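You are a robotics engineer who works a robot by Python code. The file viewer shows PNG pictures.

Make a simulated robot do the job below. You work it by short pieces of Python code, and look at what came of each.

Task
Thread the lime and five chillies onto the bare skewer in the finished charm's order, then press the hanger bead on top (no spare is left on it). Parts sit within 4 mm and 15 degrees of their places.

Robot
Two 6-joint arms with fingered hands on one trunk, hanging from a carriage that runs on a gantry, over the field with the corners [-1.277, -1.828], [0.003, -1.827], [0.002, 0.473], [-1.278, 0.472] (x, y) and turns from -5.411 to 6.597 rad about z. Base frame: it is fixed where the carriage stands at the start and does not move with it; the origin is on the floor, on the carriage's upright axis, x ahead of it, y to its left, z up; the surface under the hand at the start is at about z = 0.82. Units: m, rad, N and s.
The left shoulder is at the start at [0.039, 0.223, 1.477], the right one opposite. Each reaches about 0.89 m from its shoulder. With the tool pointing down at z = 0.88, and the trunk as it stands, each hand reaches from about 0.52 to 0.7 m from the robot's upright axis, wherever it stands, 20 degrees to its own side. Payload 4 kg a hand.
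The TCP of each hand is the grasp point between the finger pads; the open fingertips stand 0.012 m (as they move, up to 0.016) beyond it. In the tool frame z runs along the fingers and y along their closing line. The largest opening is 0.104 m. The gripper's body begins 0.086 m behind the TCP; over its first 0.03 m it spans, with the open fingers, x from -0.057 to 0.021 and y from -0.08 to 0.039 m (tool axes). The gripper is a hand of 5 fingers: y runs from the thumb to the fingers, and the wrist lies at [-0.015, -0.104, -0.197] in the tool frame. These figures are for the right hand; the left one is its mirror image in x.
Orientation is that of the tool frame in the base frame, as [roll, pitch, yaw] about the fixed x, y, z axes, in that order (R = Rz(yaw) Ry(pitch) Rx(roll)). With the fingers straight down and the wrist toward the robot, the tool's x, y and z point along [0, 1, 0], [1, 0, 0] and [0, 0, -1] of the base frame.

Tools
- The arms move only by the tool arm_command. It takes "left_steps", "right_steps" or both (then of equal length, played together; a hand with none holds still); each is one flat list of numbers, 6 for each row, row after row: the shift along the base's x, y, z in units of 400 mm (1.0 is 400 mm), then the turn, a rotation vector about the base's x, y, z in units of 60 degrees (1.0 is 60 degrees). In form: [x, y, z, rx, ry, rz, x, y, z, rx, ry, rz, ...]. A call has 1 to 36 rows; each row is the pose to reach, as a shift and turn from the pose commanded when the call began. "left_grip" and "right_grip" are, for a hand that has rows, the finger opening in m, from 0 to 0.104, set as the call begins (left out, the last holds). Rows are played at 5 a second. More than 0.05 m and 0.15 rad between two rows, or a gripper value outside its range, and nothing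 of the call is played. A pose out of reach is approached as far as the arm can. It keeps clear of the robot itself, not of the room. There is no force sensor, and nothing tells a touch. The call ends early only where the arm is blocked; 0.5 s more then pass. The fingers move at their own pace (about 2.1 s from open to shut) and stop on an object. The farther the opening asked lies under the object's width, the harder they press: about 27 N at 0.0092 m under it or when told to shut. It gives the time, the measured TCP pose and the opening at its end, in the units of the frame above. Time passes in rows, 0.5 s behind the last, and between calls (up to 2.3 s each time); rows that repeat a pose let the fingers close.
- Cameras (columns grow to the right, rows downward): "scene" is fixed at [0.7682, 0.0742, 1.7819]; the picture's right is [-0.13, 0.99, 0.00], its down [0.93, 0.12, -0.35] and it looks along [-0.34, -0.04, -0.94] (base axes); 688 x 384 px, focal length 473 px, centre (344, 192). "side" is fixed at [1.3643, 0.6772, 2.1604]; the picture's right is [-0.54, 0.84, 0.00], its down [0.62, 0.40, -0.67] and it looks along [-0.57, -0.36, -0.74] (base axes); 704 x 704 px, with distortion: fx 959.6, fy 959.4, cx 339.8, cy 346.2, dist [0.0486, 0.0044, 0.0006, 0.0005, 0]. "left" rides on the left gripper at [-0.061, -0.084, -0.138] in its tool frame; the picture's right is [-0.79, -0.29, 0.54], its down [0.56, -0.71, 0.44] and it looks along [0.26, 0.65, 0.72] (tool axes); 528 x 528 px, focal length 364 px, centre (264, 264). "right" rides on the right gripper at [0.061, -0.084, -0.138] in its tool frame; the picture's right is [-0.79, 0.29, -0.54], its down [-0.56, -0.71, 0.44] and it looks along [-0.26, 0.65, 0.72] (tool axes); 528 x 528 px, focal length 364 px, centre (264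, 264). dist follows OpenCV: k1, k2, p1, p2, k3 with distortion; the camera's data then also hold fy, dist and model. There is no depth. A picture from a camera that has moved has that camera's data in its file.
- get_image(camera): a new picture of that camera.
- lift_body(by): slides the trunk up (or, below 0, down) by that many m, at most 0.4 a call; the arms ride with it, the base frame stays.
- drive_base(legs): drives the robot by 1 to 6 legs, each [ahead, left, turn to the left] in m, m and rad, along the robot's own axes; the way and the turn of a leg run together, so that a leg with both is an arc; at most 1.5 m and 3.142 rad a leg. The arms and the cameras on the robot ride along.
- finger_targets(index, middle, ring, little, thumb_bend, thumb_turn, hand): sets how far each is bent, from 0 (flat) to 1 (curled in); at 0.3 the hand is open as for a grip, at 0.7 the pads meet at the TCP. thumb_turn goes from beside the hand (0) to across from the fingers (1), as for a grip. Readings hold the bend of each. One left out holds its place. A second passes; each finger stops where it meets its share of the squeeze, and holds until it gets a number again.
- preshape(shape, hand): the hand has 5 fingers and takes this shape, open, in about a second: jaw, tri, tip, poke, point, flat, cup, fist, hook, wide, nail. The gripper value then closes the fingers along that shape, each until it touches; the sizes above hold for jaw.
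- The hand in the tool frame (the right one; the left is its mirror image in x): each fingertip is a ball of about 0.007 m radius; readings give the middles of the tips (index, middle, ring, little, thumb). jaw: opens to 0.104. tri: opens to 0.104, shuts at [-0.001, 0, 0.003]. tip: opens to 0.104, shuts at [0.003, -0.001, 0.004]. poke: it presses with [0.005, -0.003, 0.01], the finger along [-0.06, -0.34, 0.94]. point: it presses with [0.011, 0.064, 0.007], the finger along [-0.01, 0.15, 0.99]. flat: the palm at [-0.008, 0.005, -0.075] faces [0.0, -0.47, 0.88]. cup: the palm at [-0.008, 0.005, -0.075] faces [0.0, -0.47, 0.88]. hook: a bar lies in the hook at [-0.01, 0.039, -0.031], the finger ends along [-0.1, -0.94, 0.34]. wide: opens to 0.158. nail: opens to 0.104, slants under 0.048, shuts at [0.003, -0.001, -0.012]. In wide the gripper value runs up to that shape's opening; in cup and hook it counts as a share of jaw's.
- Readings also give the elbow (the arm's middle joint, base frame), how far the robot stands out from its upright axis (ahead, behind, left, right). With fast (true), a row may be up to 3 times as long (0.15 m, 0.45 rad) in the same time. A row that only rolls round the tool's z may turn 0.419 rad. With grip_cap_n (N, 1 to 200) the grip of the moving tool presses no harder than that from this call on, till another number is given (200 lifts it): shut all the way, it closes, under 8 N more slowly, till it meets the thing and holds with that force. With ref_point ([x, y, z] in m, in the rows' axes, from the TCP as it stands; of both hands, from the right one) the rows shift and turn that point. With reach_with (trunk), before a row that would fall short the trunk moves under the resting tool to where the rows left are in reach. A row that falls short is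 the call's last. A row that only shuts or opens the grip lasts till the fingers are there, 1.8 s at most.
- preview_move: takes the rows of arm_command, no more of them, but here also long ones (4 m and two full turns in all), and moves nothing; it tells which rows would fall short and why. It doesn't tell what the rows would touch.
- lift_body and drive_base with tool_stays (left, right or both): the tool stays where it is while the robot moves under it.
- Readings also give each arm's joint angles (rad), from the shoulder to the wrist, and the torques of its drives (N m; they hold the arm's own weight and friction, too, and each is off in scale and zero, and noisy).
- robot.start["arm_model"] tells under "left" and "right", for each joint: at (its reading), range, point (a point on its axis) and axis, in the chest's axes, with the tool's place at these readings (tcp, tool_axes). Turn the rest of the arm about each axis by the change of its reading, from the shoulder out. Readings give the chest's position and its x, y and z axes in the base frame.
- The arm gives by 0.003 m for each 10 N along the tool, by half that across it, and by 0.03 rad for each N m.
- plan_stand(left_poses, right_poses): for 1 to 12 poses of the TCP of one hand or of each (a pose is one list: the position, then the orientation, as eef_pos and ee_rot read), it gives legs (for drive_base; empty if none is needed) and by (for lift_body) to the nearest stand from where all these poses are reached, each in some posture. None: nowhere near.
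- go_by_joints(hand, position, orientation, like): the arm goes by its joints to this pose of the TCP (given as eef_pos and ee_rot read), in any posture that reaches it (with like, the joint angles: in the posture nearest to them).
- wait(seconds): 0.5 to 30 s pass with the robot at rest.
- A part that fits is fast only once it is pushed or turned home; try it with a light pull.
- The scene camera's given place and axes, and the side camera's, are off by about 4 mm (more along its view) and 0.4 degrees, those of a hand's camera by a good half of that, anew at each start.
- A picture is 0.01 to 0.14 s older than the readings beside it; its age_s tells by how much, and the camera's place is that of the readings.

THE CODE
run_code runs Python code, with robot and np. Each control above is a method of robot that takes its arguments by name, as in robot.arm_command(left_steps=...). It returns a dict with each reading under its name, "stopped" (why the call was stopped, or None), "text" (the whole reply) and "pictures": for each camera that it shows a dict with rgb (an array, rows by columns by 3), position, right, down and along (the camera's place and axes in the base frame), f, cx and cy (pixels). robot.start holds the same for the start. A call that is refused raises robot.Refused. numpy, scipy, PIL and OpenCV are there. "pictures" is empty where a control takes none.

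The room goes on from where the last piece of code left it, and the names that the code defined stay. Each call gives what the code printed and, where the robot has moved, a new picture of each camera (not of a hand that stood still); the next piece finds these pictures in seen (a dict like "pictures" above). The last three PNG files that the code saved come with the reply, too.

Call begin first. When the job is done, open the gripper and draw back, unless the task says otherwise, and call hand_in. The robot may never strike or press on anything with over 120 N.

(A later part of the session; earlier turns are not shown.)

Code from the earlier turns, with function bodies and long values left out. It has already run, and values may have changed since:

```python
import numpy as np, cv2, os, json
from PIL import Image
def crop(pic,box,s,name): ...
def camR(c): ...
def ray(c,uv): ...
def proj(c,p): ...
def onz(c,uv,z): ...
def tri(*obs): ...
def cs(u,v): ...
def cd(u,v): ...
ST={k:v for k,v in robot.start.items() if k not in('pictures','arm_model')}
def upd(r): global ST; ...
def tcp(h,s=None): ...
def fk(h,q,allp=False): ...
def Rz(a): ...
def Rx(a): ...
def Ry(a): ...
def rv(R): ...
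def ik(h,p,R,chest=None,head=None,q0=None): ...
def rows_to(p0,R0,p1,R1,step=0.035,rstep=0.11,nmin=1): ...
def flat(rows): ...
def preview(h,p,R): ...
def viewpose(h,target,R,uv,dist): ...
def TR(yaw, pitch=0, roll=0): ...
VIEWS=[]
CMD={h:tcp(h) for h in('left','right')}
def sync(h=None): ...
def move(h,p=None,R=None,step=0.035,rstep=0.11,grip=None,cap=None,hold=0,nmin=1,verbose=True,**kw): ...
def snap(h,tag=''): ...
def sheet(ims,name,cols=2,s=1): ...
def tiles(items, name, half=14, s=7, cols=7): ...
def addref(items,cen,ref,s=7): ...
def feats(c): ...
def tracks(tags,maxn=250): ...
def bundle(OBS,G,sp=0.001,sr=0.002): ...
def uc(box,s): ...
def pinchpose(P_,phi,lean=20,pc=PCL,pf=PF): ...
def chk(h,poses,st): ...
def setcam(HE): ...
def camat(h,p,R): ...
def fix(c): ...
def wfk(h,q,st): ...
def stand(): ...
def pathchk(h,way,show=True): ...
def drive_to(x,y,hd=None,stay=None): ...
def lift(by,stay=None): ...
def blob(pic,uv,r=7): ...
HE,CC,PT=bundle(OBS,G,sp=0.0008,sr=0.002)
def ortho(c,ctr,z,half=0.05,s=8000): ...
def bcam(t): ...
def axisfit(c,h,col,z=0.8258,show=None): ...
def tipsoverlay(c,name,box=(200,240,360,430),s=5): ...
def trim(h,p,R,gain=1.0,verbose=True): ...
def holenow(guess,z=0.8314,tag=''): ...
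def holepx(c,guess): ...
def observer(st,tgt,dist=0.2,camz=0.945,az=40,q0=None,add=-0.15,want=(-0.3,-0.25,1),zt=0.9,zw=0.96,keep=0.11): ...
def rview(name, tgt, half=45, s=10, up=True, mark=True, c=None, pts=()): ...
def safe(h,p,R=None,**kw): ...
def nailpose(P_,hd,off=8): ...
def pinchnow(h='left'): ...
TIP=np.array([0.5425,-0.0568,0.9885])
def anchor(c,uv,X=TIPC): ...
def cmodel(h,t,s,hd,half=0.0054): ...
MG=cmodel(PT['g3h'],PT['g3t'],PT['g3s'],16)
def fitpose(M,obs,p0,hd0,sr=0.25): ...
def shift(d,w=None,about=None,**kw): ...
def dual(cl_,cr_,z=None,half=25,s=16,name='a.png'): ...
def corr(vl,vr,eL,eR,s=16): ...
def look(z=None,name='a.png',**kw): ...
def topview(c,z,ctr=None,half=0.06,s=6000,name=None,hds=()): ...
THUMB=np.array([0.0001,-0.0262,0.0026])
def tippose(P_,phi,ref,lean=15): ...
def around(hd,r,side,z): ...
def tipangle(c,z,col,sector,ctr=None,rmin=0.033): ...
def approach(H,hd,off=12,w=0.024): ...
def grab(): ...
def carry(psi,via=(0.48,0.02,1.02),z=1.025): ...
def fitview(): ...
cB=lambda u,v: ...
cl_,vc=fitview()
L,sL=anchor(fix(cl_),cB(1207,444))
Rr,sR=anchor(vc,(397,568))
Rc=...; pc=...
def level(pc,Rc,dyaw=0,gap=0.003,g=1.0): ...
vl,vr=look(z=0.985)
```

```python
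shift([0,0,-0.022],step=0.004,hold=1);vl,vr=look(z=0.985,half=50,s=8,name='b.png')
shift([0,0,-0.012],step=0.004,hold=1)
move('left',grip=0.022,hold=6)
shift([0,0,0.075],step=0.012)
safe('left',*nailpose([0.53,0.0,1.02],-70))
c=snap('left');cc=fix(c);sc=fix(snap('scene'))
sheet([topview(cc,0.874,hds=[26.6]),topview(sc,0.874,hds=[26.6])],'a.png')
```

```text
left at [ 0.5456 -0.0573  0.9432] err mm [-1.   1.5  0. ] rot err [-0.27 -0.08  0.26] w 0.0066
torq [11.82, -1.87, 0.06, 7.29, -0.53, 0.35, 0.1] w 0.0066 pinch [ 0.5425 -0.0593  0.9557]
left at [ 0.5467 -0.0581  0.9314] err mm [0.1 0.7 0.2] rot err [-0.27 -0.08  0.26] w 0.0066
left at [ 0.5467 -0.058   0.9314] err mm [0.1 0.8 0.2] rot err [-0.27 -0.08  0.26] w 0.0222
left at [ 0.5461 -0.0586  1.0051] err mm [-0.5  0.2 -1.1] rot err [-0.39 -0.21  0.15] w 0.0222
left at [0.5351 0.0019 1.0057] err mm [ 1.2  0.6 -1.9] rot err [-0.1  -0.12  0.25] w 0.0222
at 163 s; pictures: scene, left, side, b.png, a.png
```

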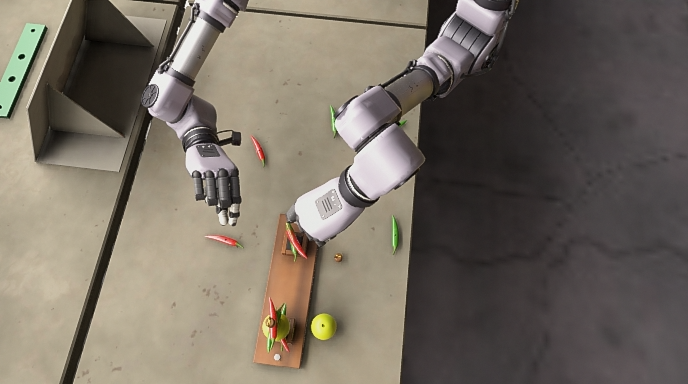

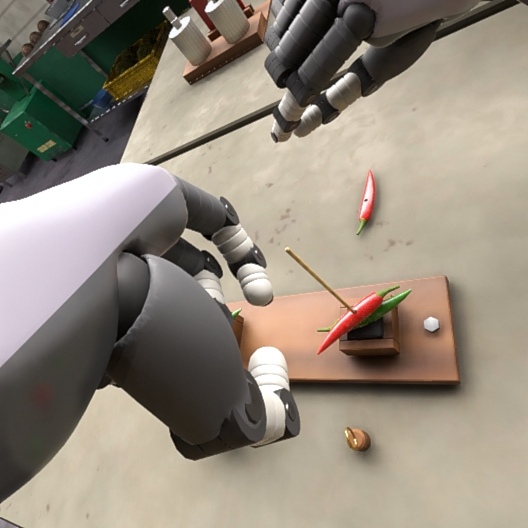

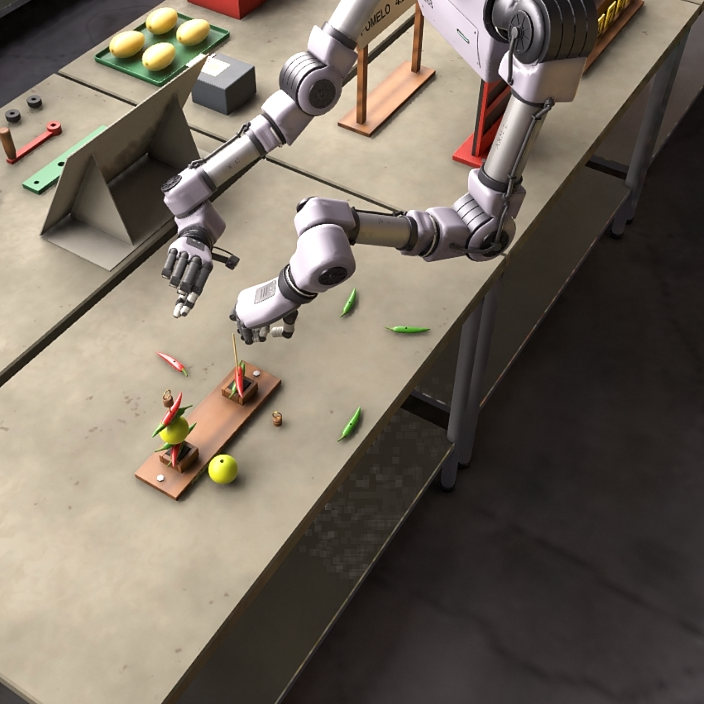

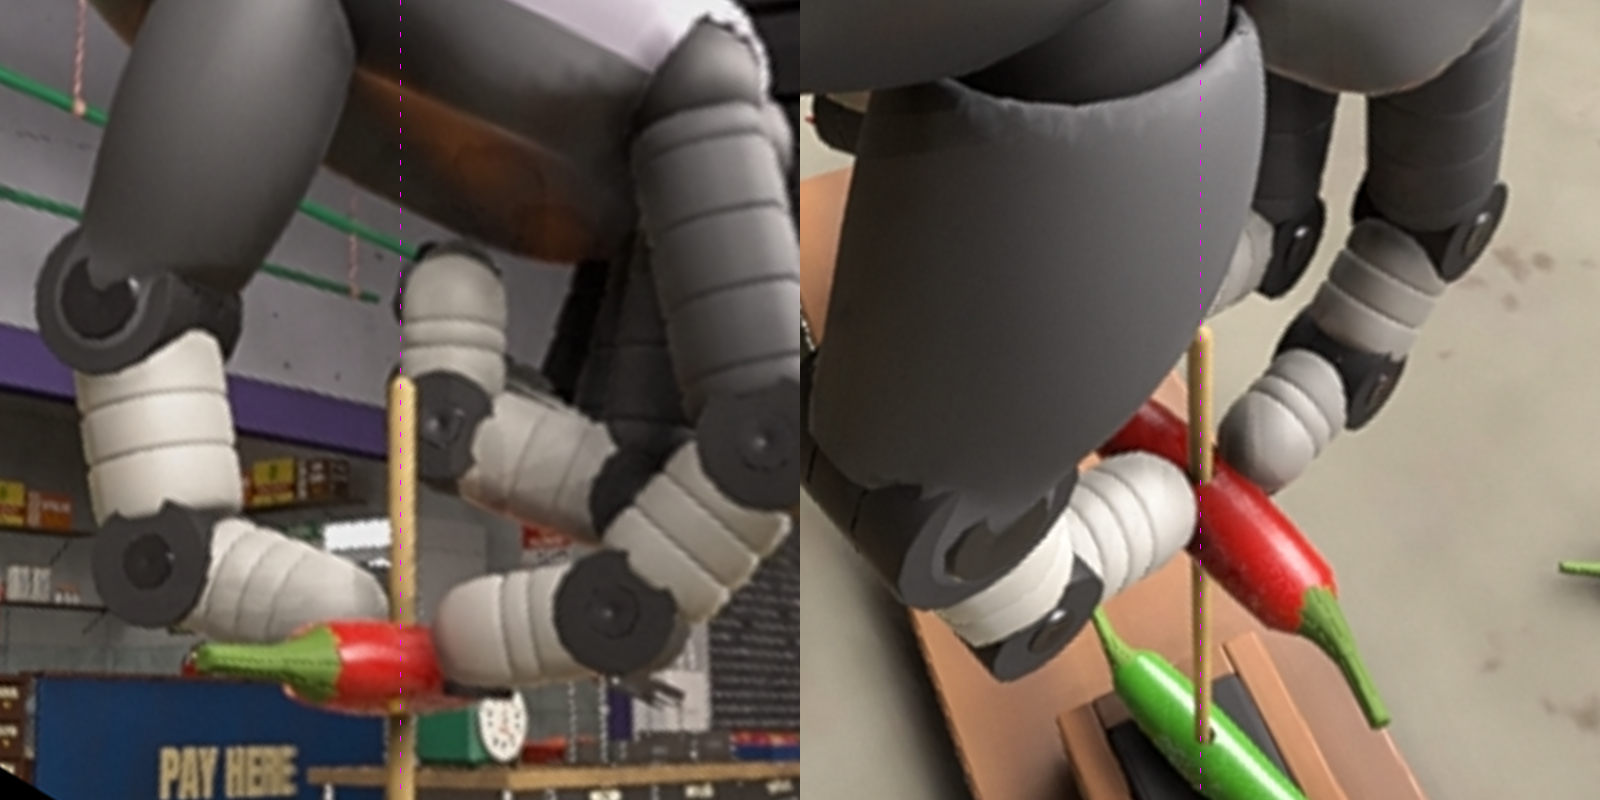

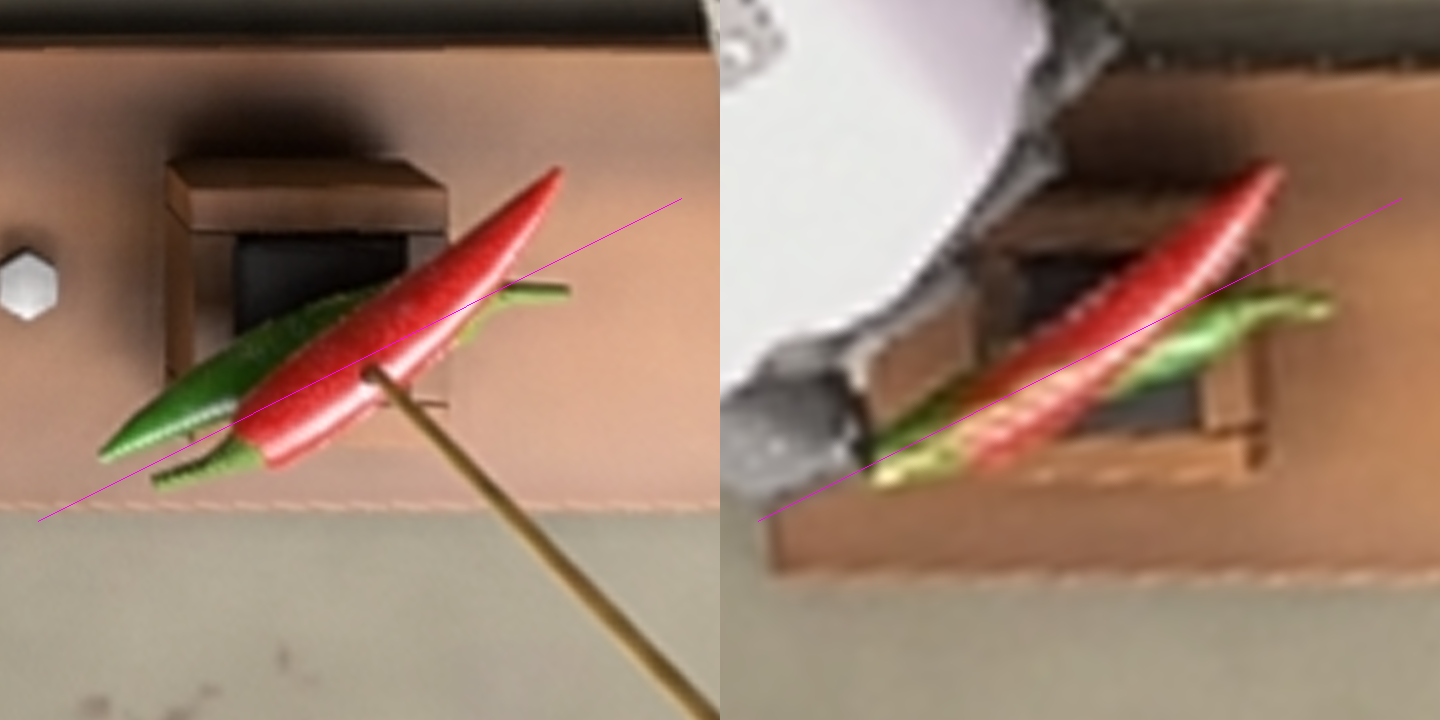

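```python
def bodyangle(c,z,col,sector,r0=0.013,r1=0.019):
    s=6000;o=ortho(c,TIP,z,0.05,s);f=o.astype(int);n=o.shape[0]
    m=((f[...,1]-f[...,0]>12)&(f[...,1]-f[...,2]>25)) if col=='g' else ((f[...,0]>f[...,1]*1.9)&(f[...,0]>60)&(f[...,1]-f[...,2]<14))
    jj,ii=np.nonzero(m);x=(ii-n/2)/s;y=-(jj-n/2)/s;r=np.hypot(x,y);a=np.degrees(np.arctan2(y,x));da=(a-sector+180)%360-180
    k=(abs(da)<60)&(r>r0)&(r<r1)
    return round(sector+(np.percentile(da[k],1)+np.percentile(da[k],99))/2,1)
upd(robot.preshape(shape='tip',hand='left'));move('left',grip=0.036,hold=3,verbose=False)
safe('left',*tippose(around(38,0.025,0.020,1.02),-66,THUMB))
safe('left',*tippose(around(38,0.022,0.020,0.90),-66,THUMB),step=0.015)
move('left',*tippose(around(38,0.021,0.019,0.877),-66,THUMB),step=0.007);c=snap('left');print(bodyangle(fix(c),0.874,'r',212))
topview(fix(c),0.874,hds=[19.6],name='a.png');
```

```text
left at [ 0.5681 -0.0436  1.0206] err mm [ 1.4  2.2 -1. ] rot err [-0.34  0.17  0.14] w 0.0364
left at [ 0.5637 -0.0477  0.9006] err mm [-0.6 -0.  -1. ] rot err [-0.32 -0.04  0.12] w 0.0364
left at [ 0.5645 -0.0469  0.8791] err mm [0.3 2.2 0.5] rot err [-0.32 -0.04  0.12] w 0.0364
211.2
at 171 s; pictures: scene, left, side, a.png
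```

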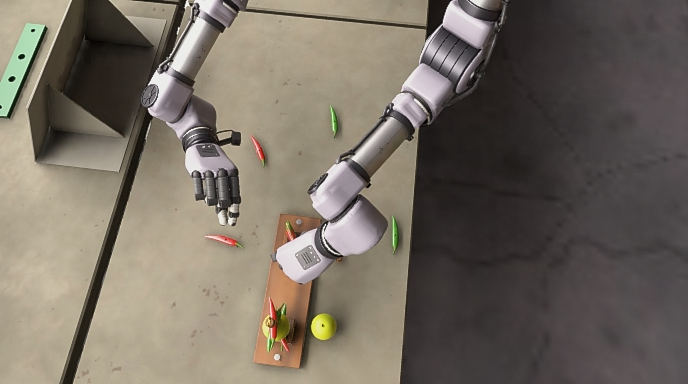

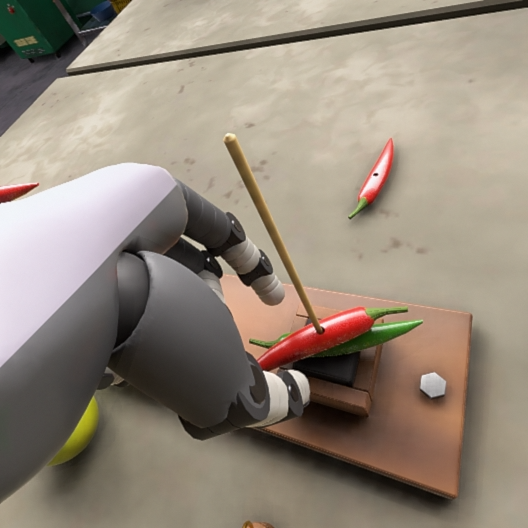

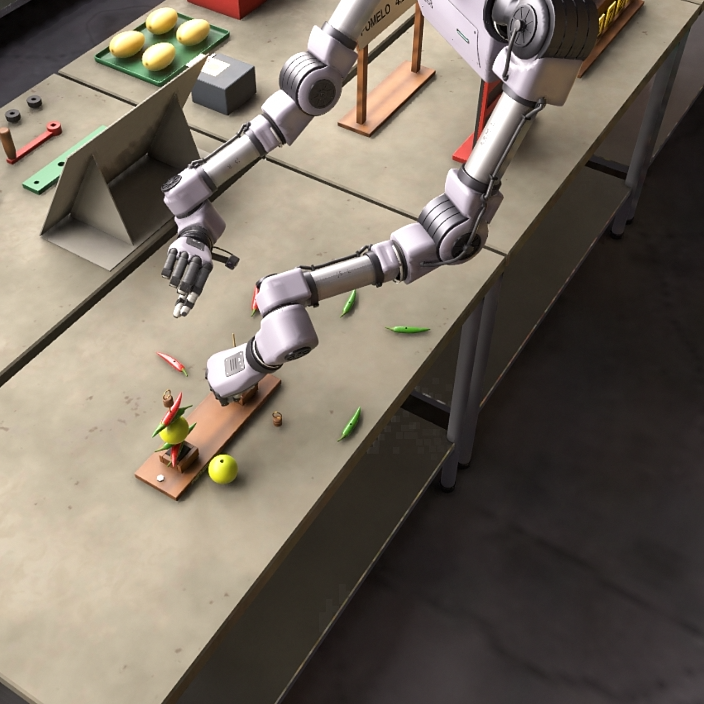

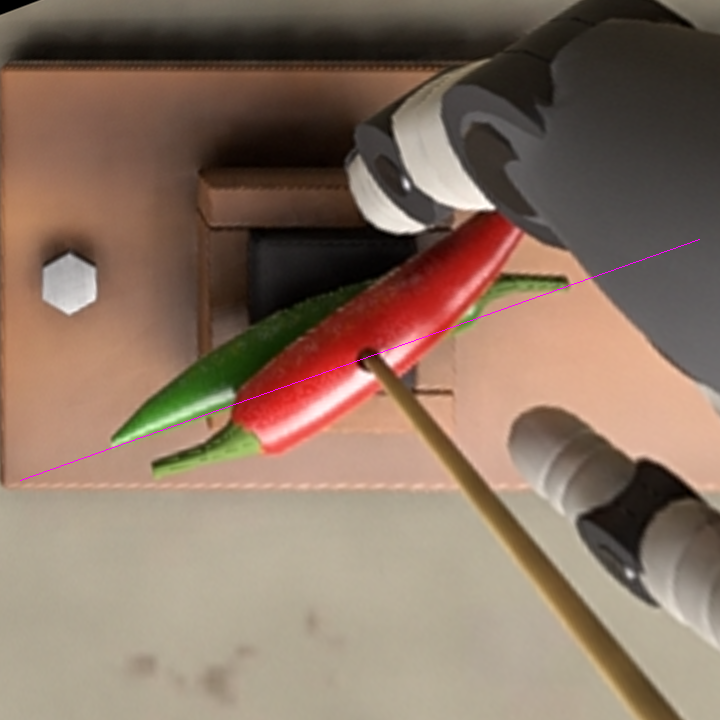

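```python
def orient(c,z,col,hd0,r=0.016):
    s=6000;o=ortho(c,TIP,z,0.04,s);f=o.astype(int);n=o.shape[0]
    m=((f[...,1]-f[...,0]>12)&(f[...,1]-f[...,2]>25)) if col=='g' else ((f[...,0]>f[...,1]*1.25)&(f[...,0]>60)&(f[...,1]-f[...,2]<10))
    jj,ii=np.nonzero(m);Q=np.stack([(ii-n/2)/s,-(jj-n/2)/s],1);a=np.radians(hd0);u=Q@[np.cos(a),np.sin(a)];t=Q@[-np.sin(a),np.cos(a)]
    k=abs(t)<0.014;u,t=u[k],t[k];us=np.r_[np.arange(-r,-0.007,0.001),np.arange(0.008,r,0.001)]
    lo=np.array([np.percentile(t[abs(u-x)<0.0005],1) if (abs(u-x)<0.0005).sum()>5 else np.nan for x in us]);g=~np.isnan(lo)
    return round(hd0+np.degrees(np.arctan(np.polyfit(us[g],lo[g],1)[0])),1)
a0=orient(fix(c),0.874,'r',33);print(a0)
dirn=np.array([np.cos(np.radians(-55)),np.sin(np.radians(-55)),0])
shift(dirn*0.004+[0,0,-0.0005],step=0.002,verbose=False)
for i in range(8):
    c=snap('left');ta=orient(fix(c),0.874,'r',33);print(i,ta,bodyangle(fix(c),0.874,'r',212))
    if ta<a0-8: break
    shift(dirn*0.0012,nmin=2,verbose=False)
topview(fix(c),0.874,hds=[19.6],name='a.png');
```

```text
37.2
0 38.0 213.5
1 37.9 210.9
2 33.8 206.3
3 32.3 205.8
4 31.8 203.9
5 26.5 209.7
at 175 s; pictures: scene, left, side, a.png
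```

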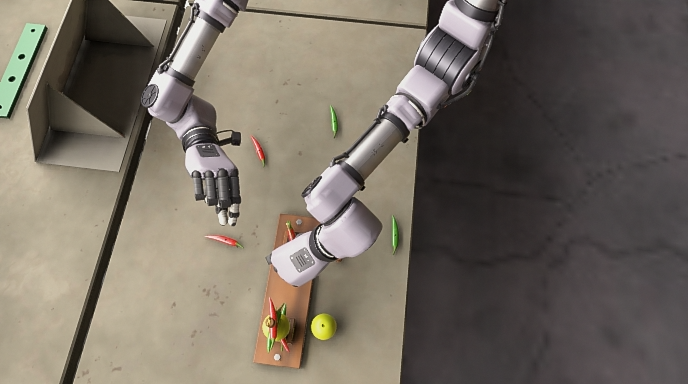

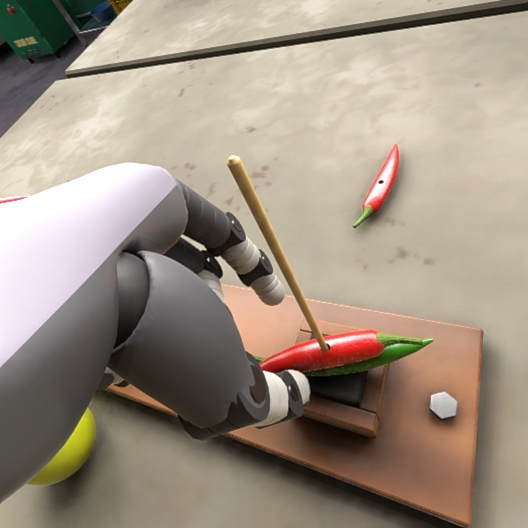

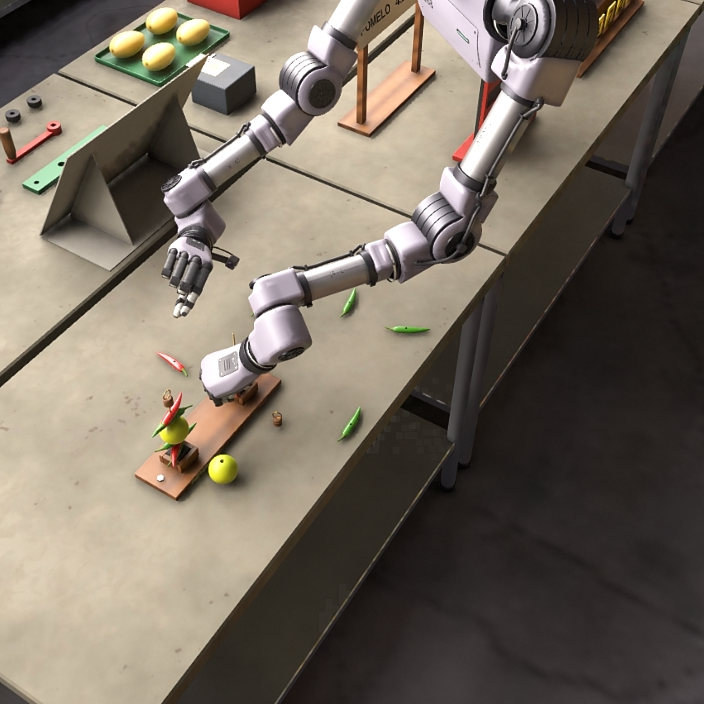

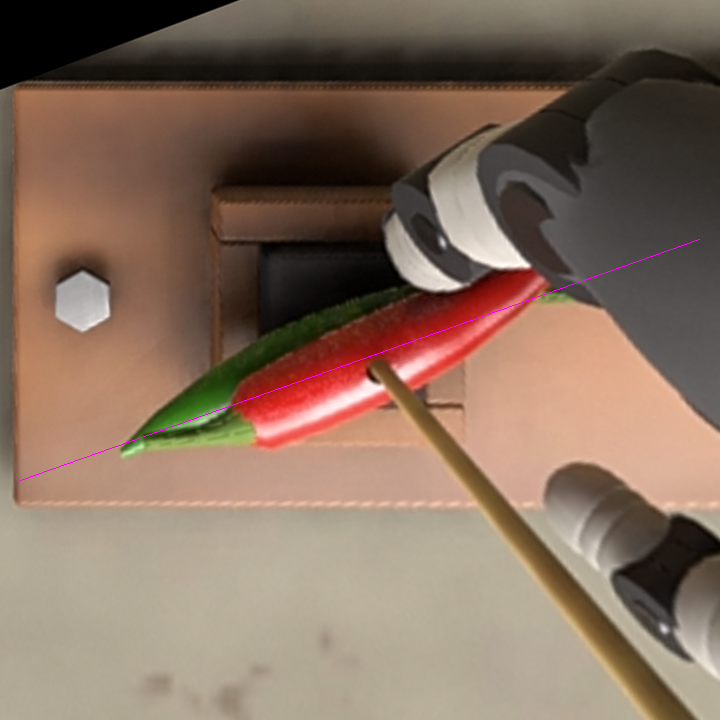

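```python
shift(-dirn*0.006+[0.002,0,0.002],step=0.004,verbose=False)
shift([0.004,0,0.145],step=0.02)
upd(robot.preshape(shape='nail',hand='left'))
safe('left',*nailpose([0.53,0.0,1.02],-70),grip=0.024);c=snap('left');topview(fix(c),0.874,hds=[26.6],name='b.png')
HP=np.array([[0.007,0.012,0.004,.008],[0.009,0.028,-0.014,.009],[0.01,0.044,-0.036,.011],[0.012,0.035,-0.075,.014],[-0.01,0.03,-0.032,.01],[-0.03,0.027,-0.035,.01],[-0.048,0.022,-0.04,.01],[-0.01,0.035,-0.075,.014],[-0.03,0.03,-0.075,.014],[-0.048,0.025,-0.078,.014],[0,-0.015,0.003,.009],[0,-0.035,-0.018,.01],[0,-0.04,-0.045,.013],[0,-0.035,-0.075,.02],[0.0,0,-0.1,.024],[-0.035,0,-0.1,.024],[-0.015,-0.04,-0.125,.04],[-0.015,-0.104,-0.197,.06],[0.061,-0.084,-0.138,.025]])
def hpts(h,p,R):
    q=HP[:,:3]*([-1,1,1] if h=='left' else 1);return q@R.T+p
def hclear(pl,Rl,pr=None,Rr=None):
    pr,Rr=CMD['right'] if pr is None else (pr,Rr);a=hpts('left',pl,Rl);b=hpts('right',pr,Rr)
    return round((np.linalg.norm(a[:,None]-b[None],axis=2)-HP[:,3][:,None]-HP[:,3][None]).min(),3)
for psi in(-60,-90,-106):
    print(psi,[hclear(*nailpose([TIP[0],TIP[1],z],psi,0)) for z in(1.025,0.99,0.94)],[ik('left',*nailpose([TIP[0],TIP[1],z],psi,0))[0].round(2) for z in(1.025,0.94)])
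H=PT['g4h'].copy()
safe('left',*nailpose([0.53,0.12,0.98],-85),grip=0.024)
safe('left',*nailpose([H[0]+0.035,H[1],0.875],-85))
hh,c=holenow(H);print(hh);hd,off,wd,o=axisfit(fix(c),hh,'g');print(hd,off,wd);Image.fromarray(o).save('a.png')
```

```text
left at [ 0.5709 -0.0494  1.0221] err mm [-1.6  3.  -3. ] rot err [-0.25 -0.12  0.23] w 0.0364
left at [0.5317 0.0027 1.0063] err mm [-2.2  1.4 -1.3] rot err [-0.52 -0.08  0.02] w 0.0507
-60 [np.float64(0.037), np.float64(0.033), np.float64(0.035)] [array([ 0.25, -0.14,  0.  ,  1.74,  0.14, -1.4 , -0.44]), array([ 0.21, -0.11,  0.  ,  1.52,  0.17, -1.15, -0.48])]
-90 [np.float64(0.023), np.float64(0.024), np.float64(0.033)] [array([ 0.36, -0.01,  0.  ,  1.63,  0.51, -1.59, -0.86]), array([ 0.34, -0.01,  0.  ,  1.4 ,  0.52, -1.37, -0.98])]
-106 [np.float64(0.024), np.float64(0.025), np.float64(0.03)] [array([ 0.44,  0.02,  0.  ,  1.52,  0.63, -1.71, -1.09]), array([ 0.43,  0.01,  0.  ,  1.27,  0.63, -1.49, -1.24])]
left at [0.5301 0.1231 0.9664] err mm [-4.   2.9 -1.2] rot err [-0.42 -0.1  -0.05] w 0.024
left at [0.5341 0.1489 0.8603] err mm [-0.1  2.  -2.3] rot err [-0.45  0.01 -0.05] w 0.024
[0.4951 0.1479 0.8314]
5.09250538947967 -0.001442182028232588 0.013953287631332547
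at 183 s; pictures: scene, left, side, b.png, a.png
```

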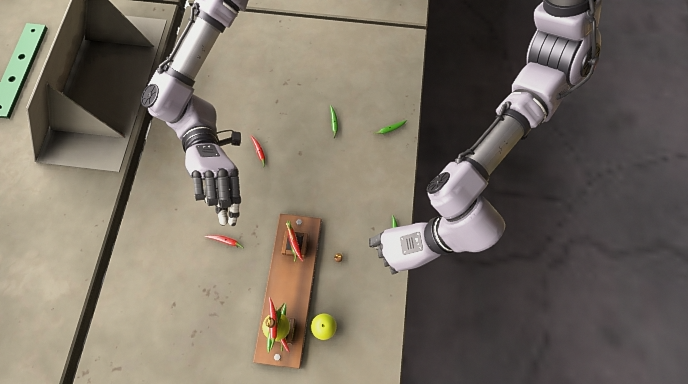

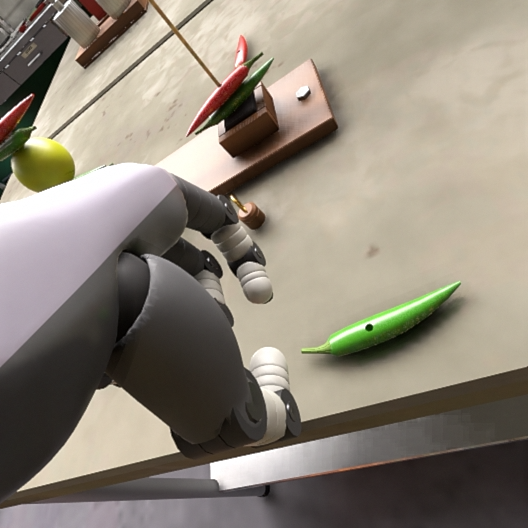

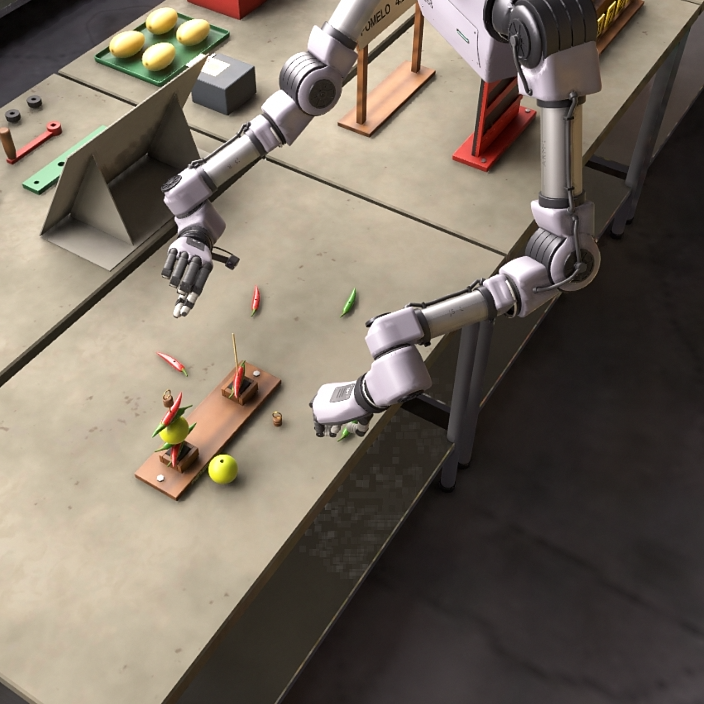

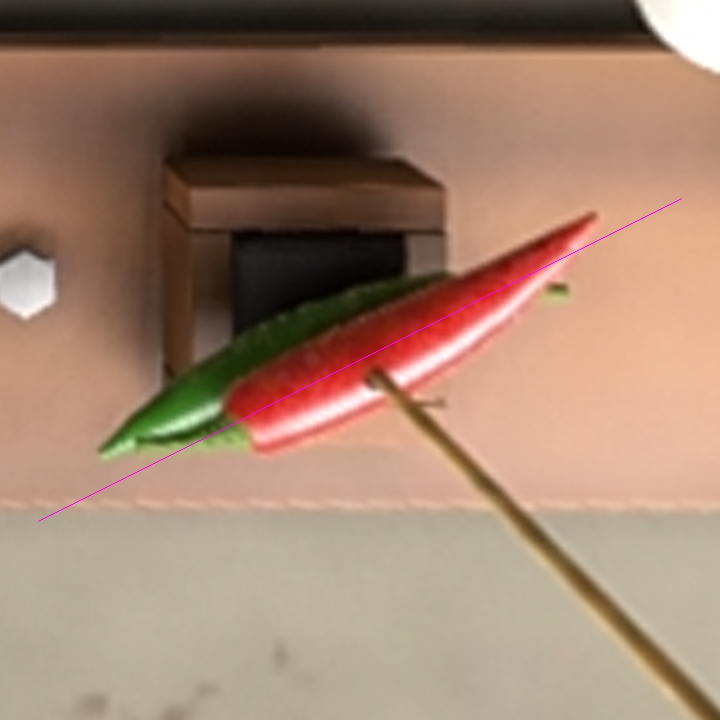

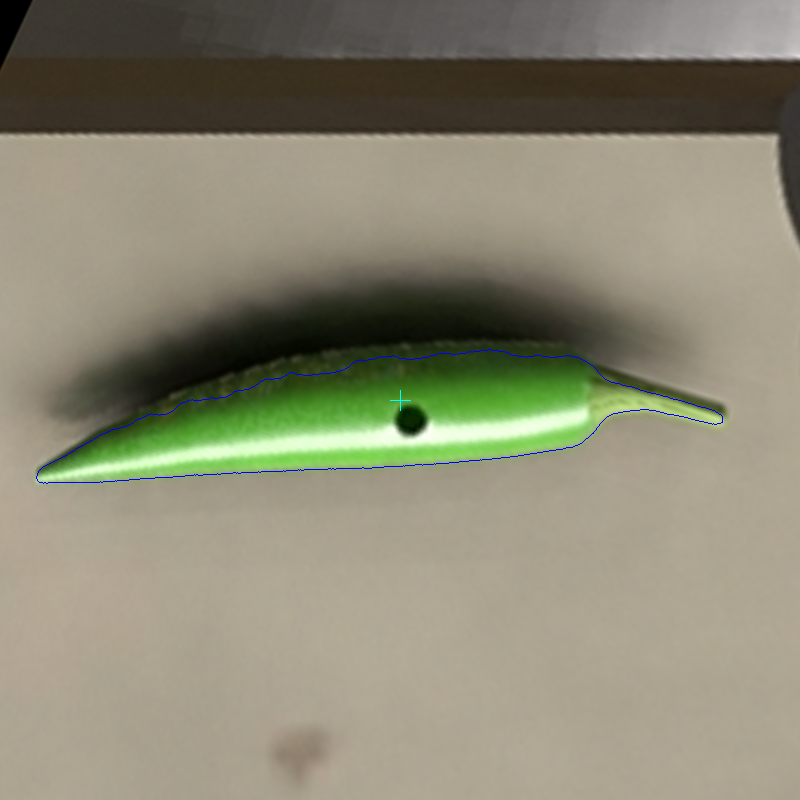

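```python
H=hh.copy();c0=approach(H,3.8-90);c1,c2=grab()
safe('right',CMD['right'][0]+[-0.005,-0.015,0])
sheet([tipsoverlay(x,None,(190,250,380,425),3) for x in(c0,c1,c2)],'a.png',3);print(blob(c2,(264,327),4))
```

```text
left at [0.499  0.1491 0.8378] err mm [-0.2  0.8  0.2] rot err [-0.18 -0.11 -0.1 ] w 0.024
hole [0.4951 0.1466 0.8314] off [  0.2  -2.2 -18.8]
hole [0.4957 0.1476 0.8314] off [ 0.9  1.  -2.8] [5.52, 6.42, -0.27, 6.59, -0.28, 0.22, 0.08]
[0.4957 0.1481 0.8289] [5.3, 6.94, 0.42, 6.25, -0.23, 0.23, 0.08] 0.024
[0.4951 0.1492 0.8295] [5.43, 6.2, -0.1, 6.56, -0.22, 0.32, 0.06] 0.024
[0.4959 0.1492 0.8279] [5.85, 6.38, -0.07, 6.33, -0.26, 0.21, 0.18] 0.024
[0.4961 0.149  0.8267] [5.48, 6.88, 0.18, 6.58, -0.24, 0.18, 0.1] 0.024
final off [-0.7 -1.   4.7]
left at [0.5002 0.1494 0.8147] err mm [ 0.3  2.1 -1. ] rot err [-0.18 -0.11  0.01] w 0.0085
left at [0.5006 0.1467 0.8251] err mm [ 0.7 -0.6 -0.6] rot err [-0.18 -0.11  0.01] w 0.0061
left at [0.4991 0.1486 0.8349] err mm [-0.8  1.3 -0.8] rot err [-0.18 -0.11  0.01] w 0.0061
right at [ 0.5419 -0.1793  0.9882] err mm [-1.6  3.2 -0.3] rot err [0.15 0.1  0.36] w 0.0114
(array([264.6113, 327.5117]), np.float64(7.69326636234126))
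at 193 s; pictures: scene, right, left, side, a.png
```

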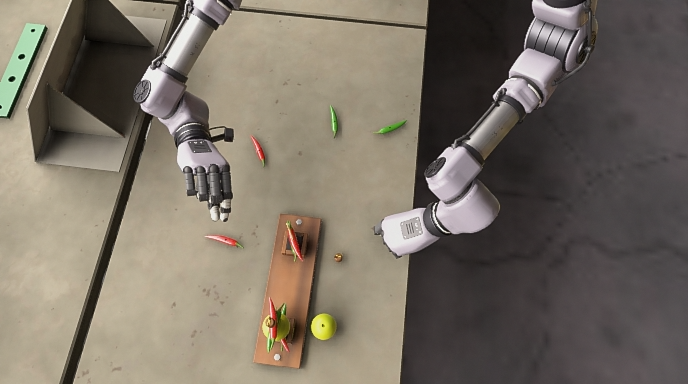

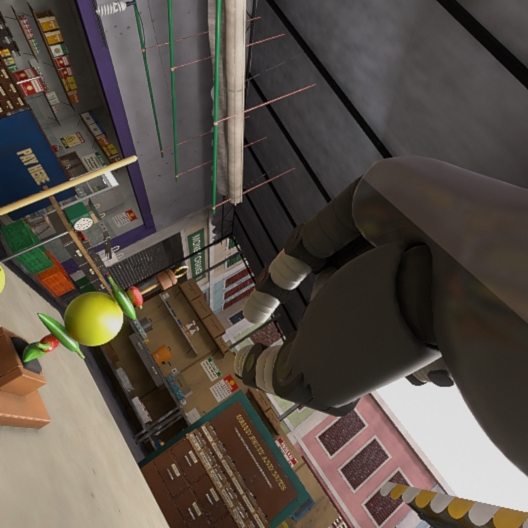

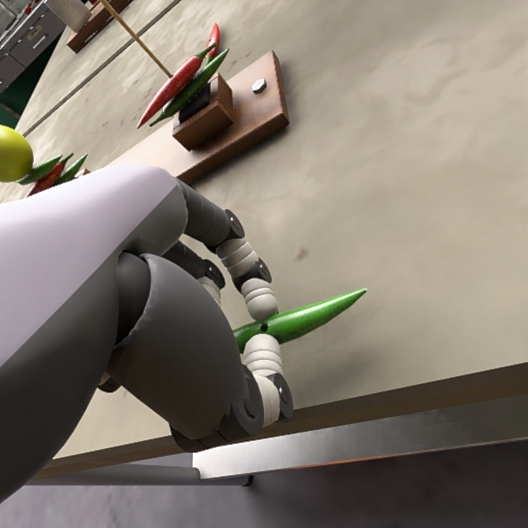

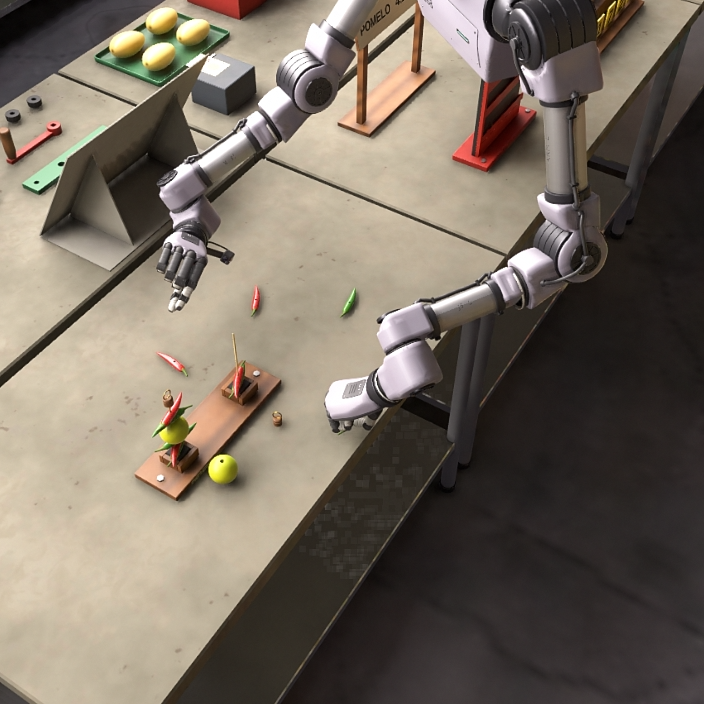

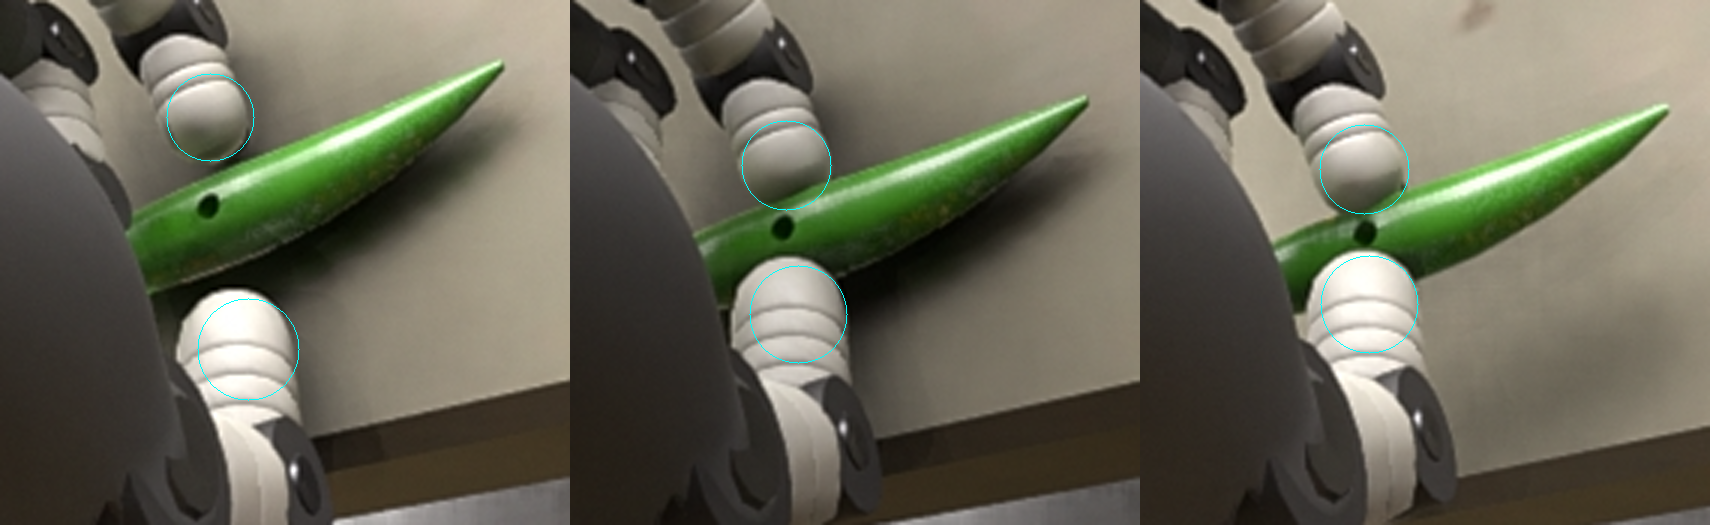

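```python
carry(-104,via=(0.50,0.06,1.02));cl_,vc=fitview()
```

```text
left at [0.4992 0.1479 0.8957] err mm [-0.7  0.6 -0. ] rot err [-0.07 -0.08  0.01] w 0.0064
left at [0.5039 0.06   1.0073] err mm [ 0.2  1.6 -0.3] rot err [-0.16 -0.02  0.19] w 0.0061
left at [ 0.5454 -0.0602  1.0115] err mm [-0.8  1.2 -1.1] rot err [-0.2   0.05  0.19] w 0.0057
blob (array([265.2329, 329.7702]), np.float64(7.955762218630608)) 0.0057
at 199 s; pictures: scene, left, side, a.png
```

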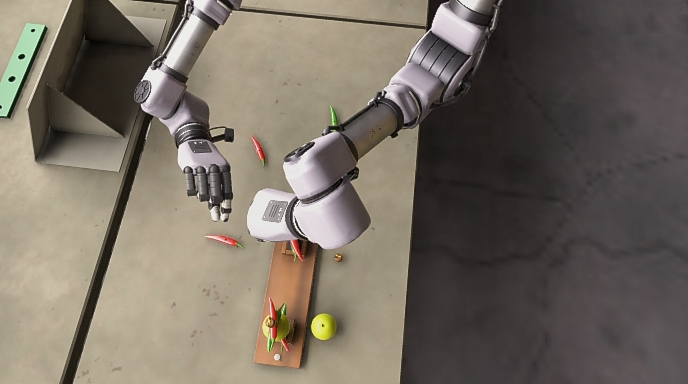

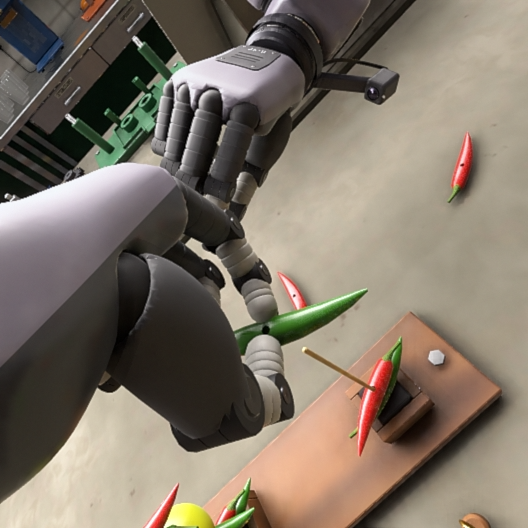

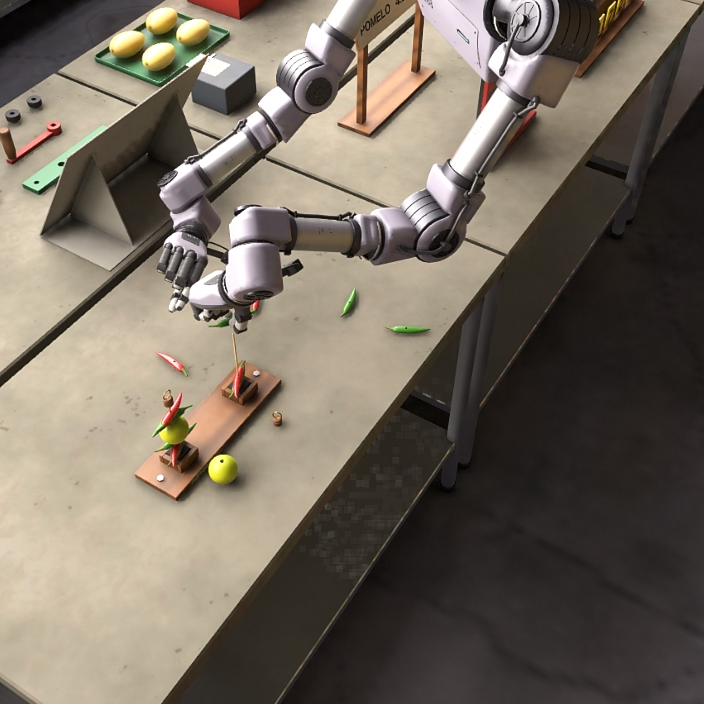

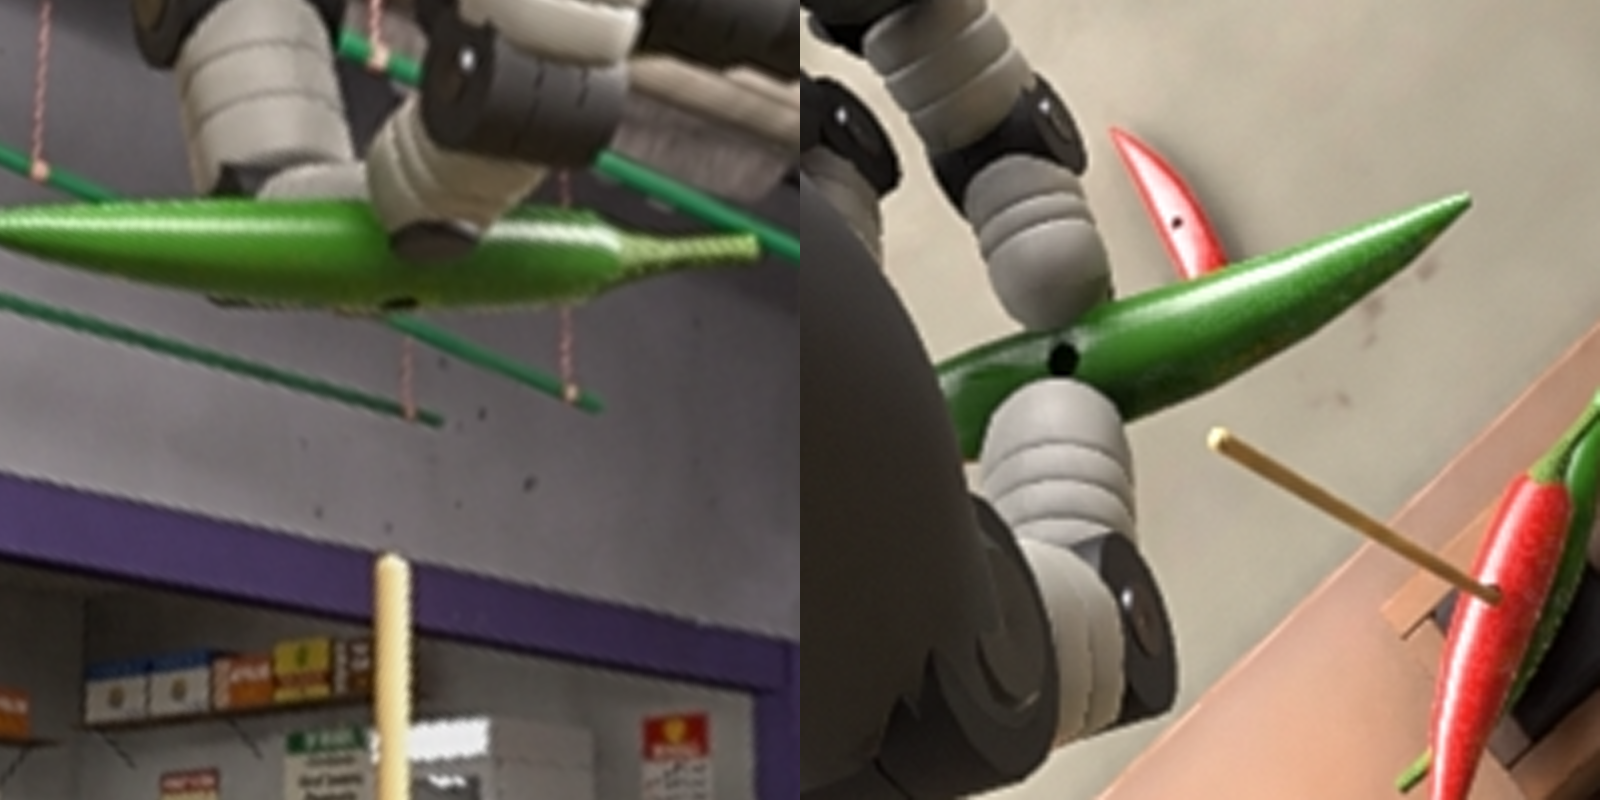

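```python
L,sL=anchor(fix(cl_),cB(1219,439));Rr,sR=anchor(vc,(393,570));print(sL*1e3,sR*1e3)
pc,Rc=fitpose(MG,[('tip',L,cB(1470,199)),('top',L,(265.23,329.77)),('stem',Rr,(759,246)),('bot',Rr,(401,303))],pinchnow(),-28)
def level(pc,Rc,dyaw=0,gap=0.003,g=1.0,**kw):
    B=pc+Rc@MG['bot']
    shift(TIP+[0,0,gap]-B,w=np.r_[g*np.cross(Rc[:,2],[0,0,1])[:2],np.radians(dyaw)],about=B,step=0.008,hold=1,**kw)
if np.degrees(np.arccos(Rc[2,2]))<10:
    level(pc,Rc,0,0.004,cap=3.5);vl,vr=look();print(blob(VIEWS[-2],(265,329),3))
```

```text
[0.8993 0.2362 0.0493] [ 0.3983 -0.5648  0.4231]
fit cost 0.62 centre [ 0.5431 -0.0564  1.0193] axis [0.0308 0.2147 0.9762] chord heading -28.1 bottom-tip [ 0.4 -0.8 25.5] top-tip [ 0.7  1.5 36.1]
at 199 s; pictures: none, as the robot has not moved
```

```python
level(pc,Rc,0,0.004,g=0.65,cap=3.5);vl,vr=look();print(blob(VIEWS[-2],(265,329),3),hclear(*CMD['left']))
```

```text
left at [ 0.5455 -0.0585  0.9892] err mm [-0.4  1.8 -1.6] rot err [0.07 0.2  0.25] w 0.0057
torq [15.71, -0.56, -0.13, 6.75, -0.31, -0.18, 0.04] w 0.0057 pinch [ 0.5416 -0.0586  1.0016]
(array([264.9965, 329.8016]), np.float64(7.769016505703783)) 0.031
at 200 s; pictures: scene, left, side, a.png
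```

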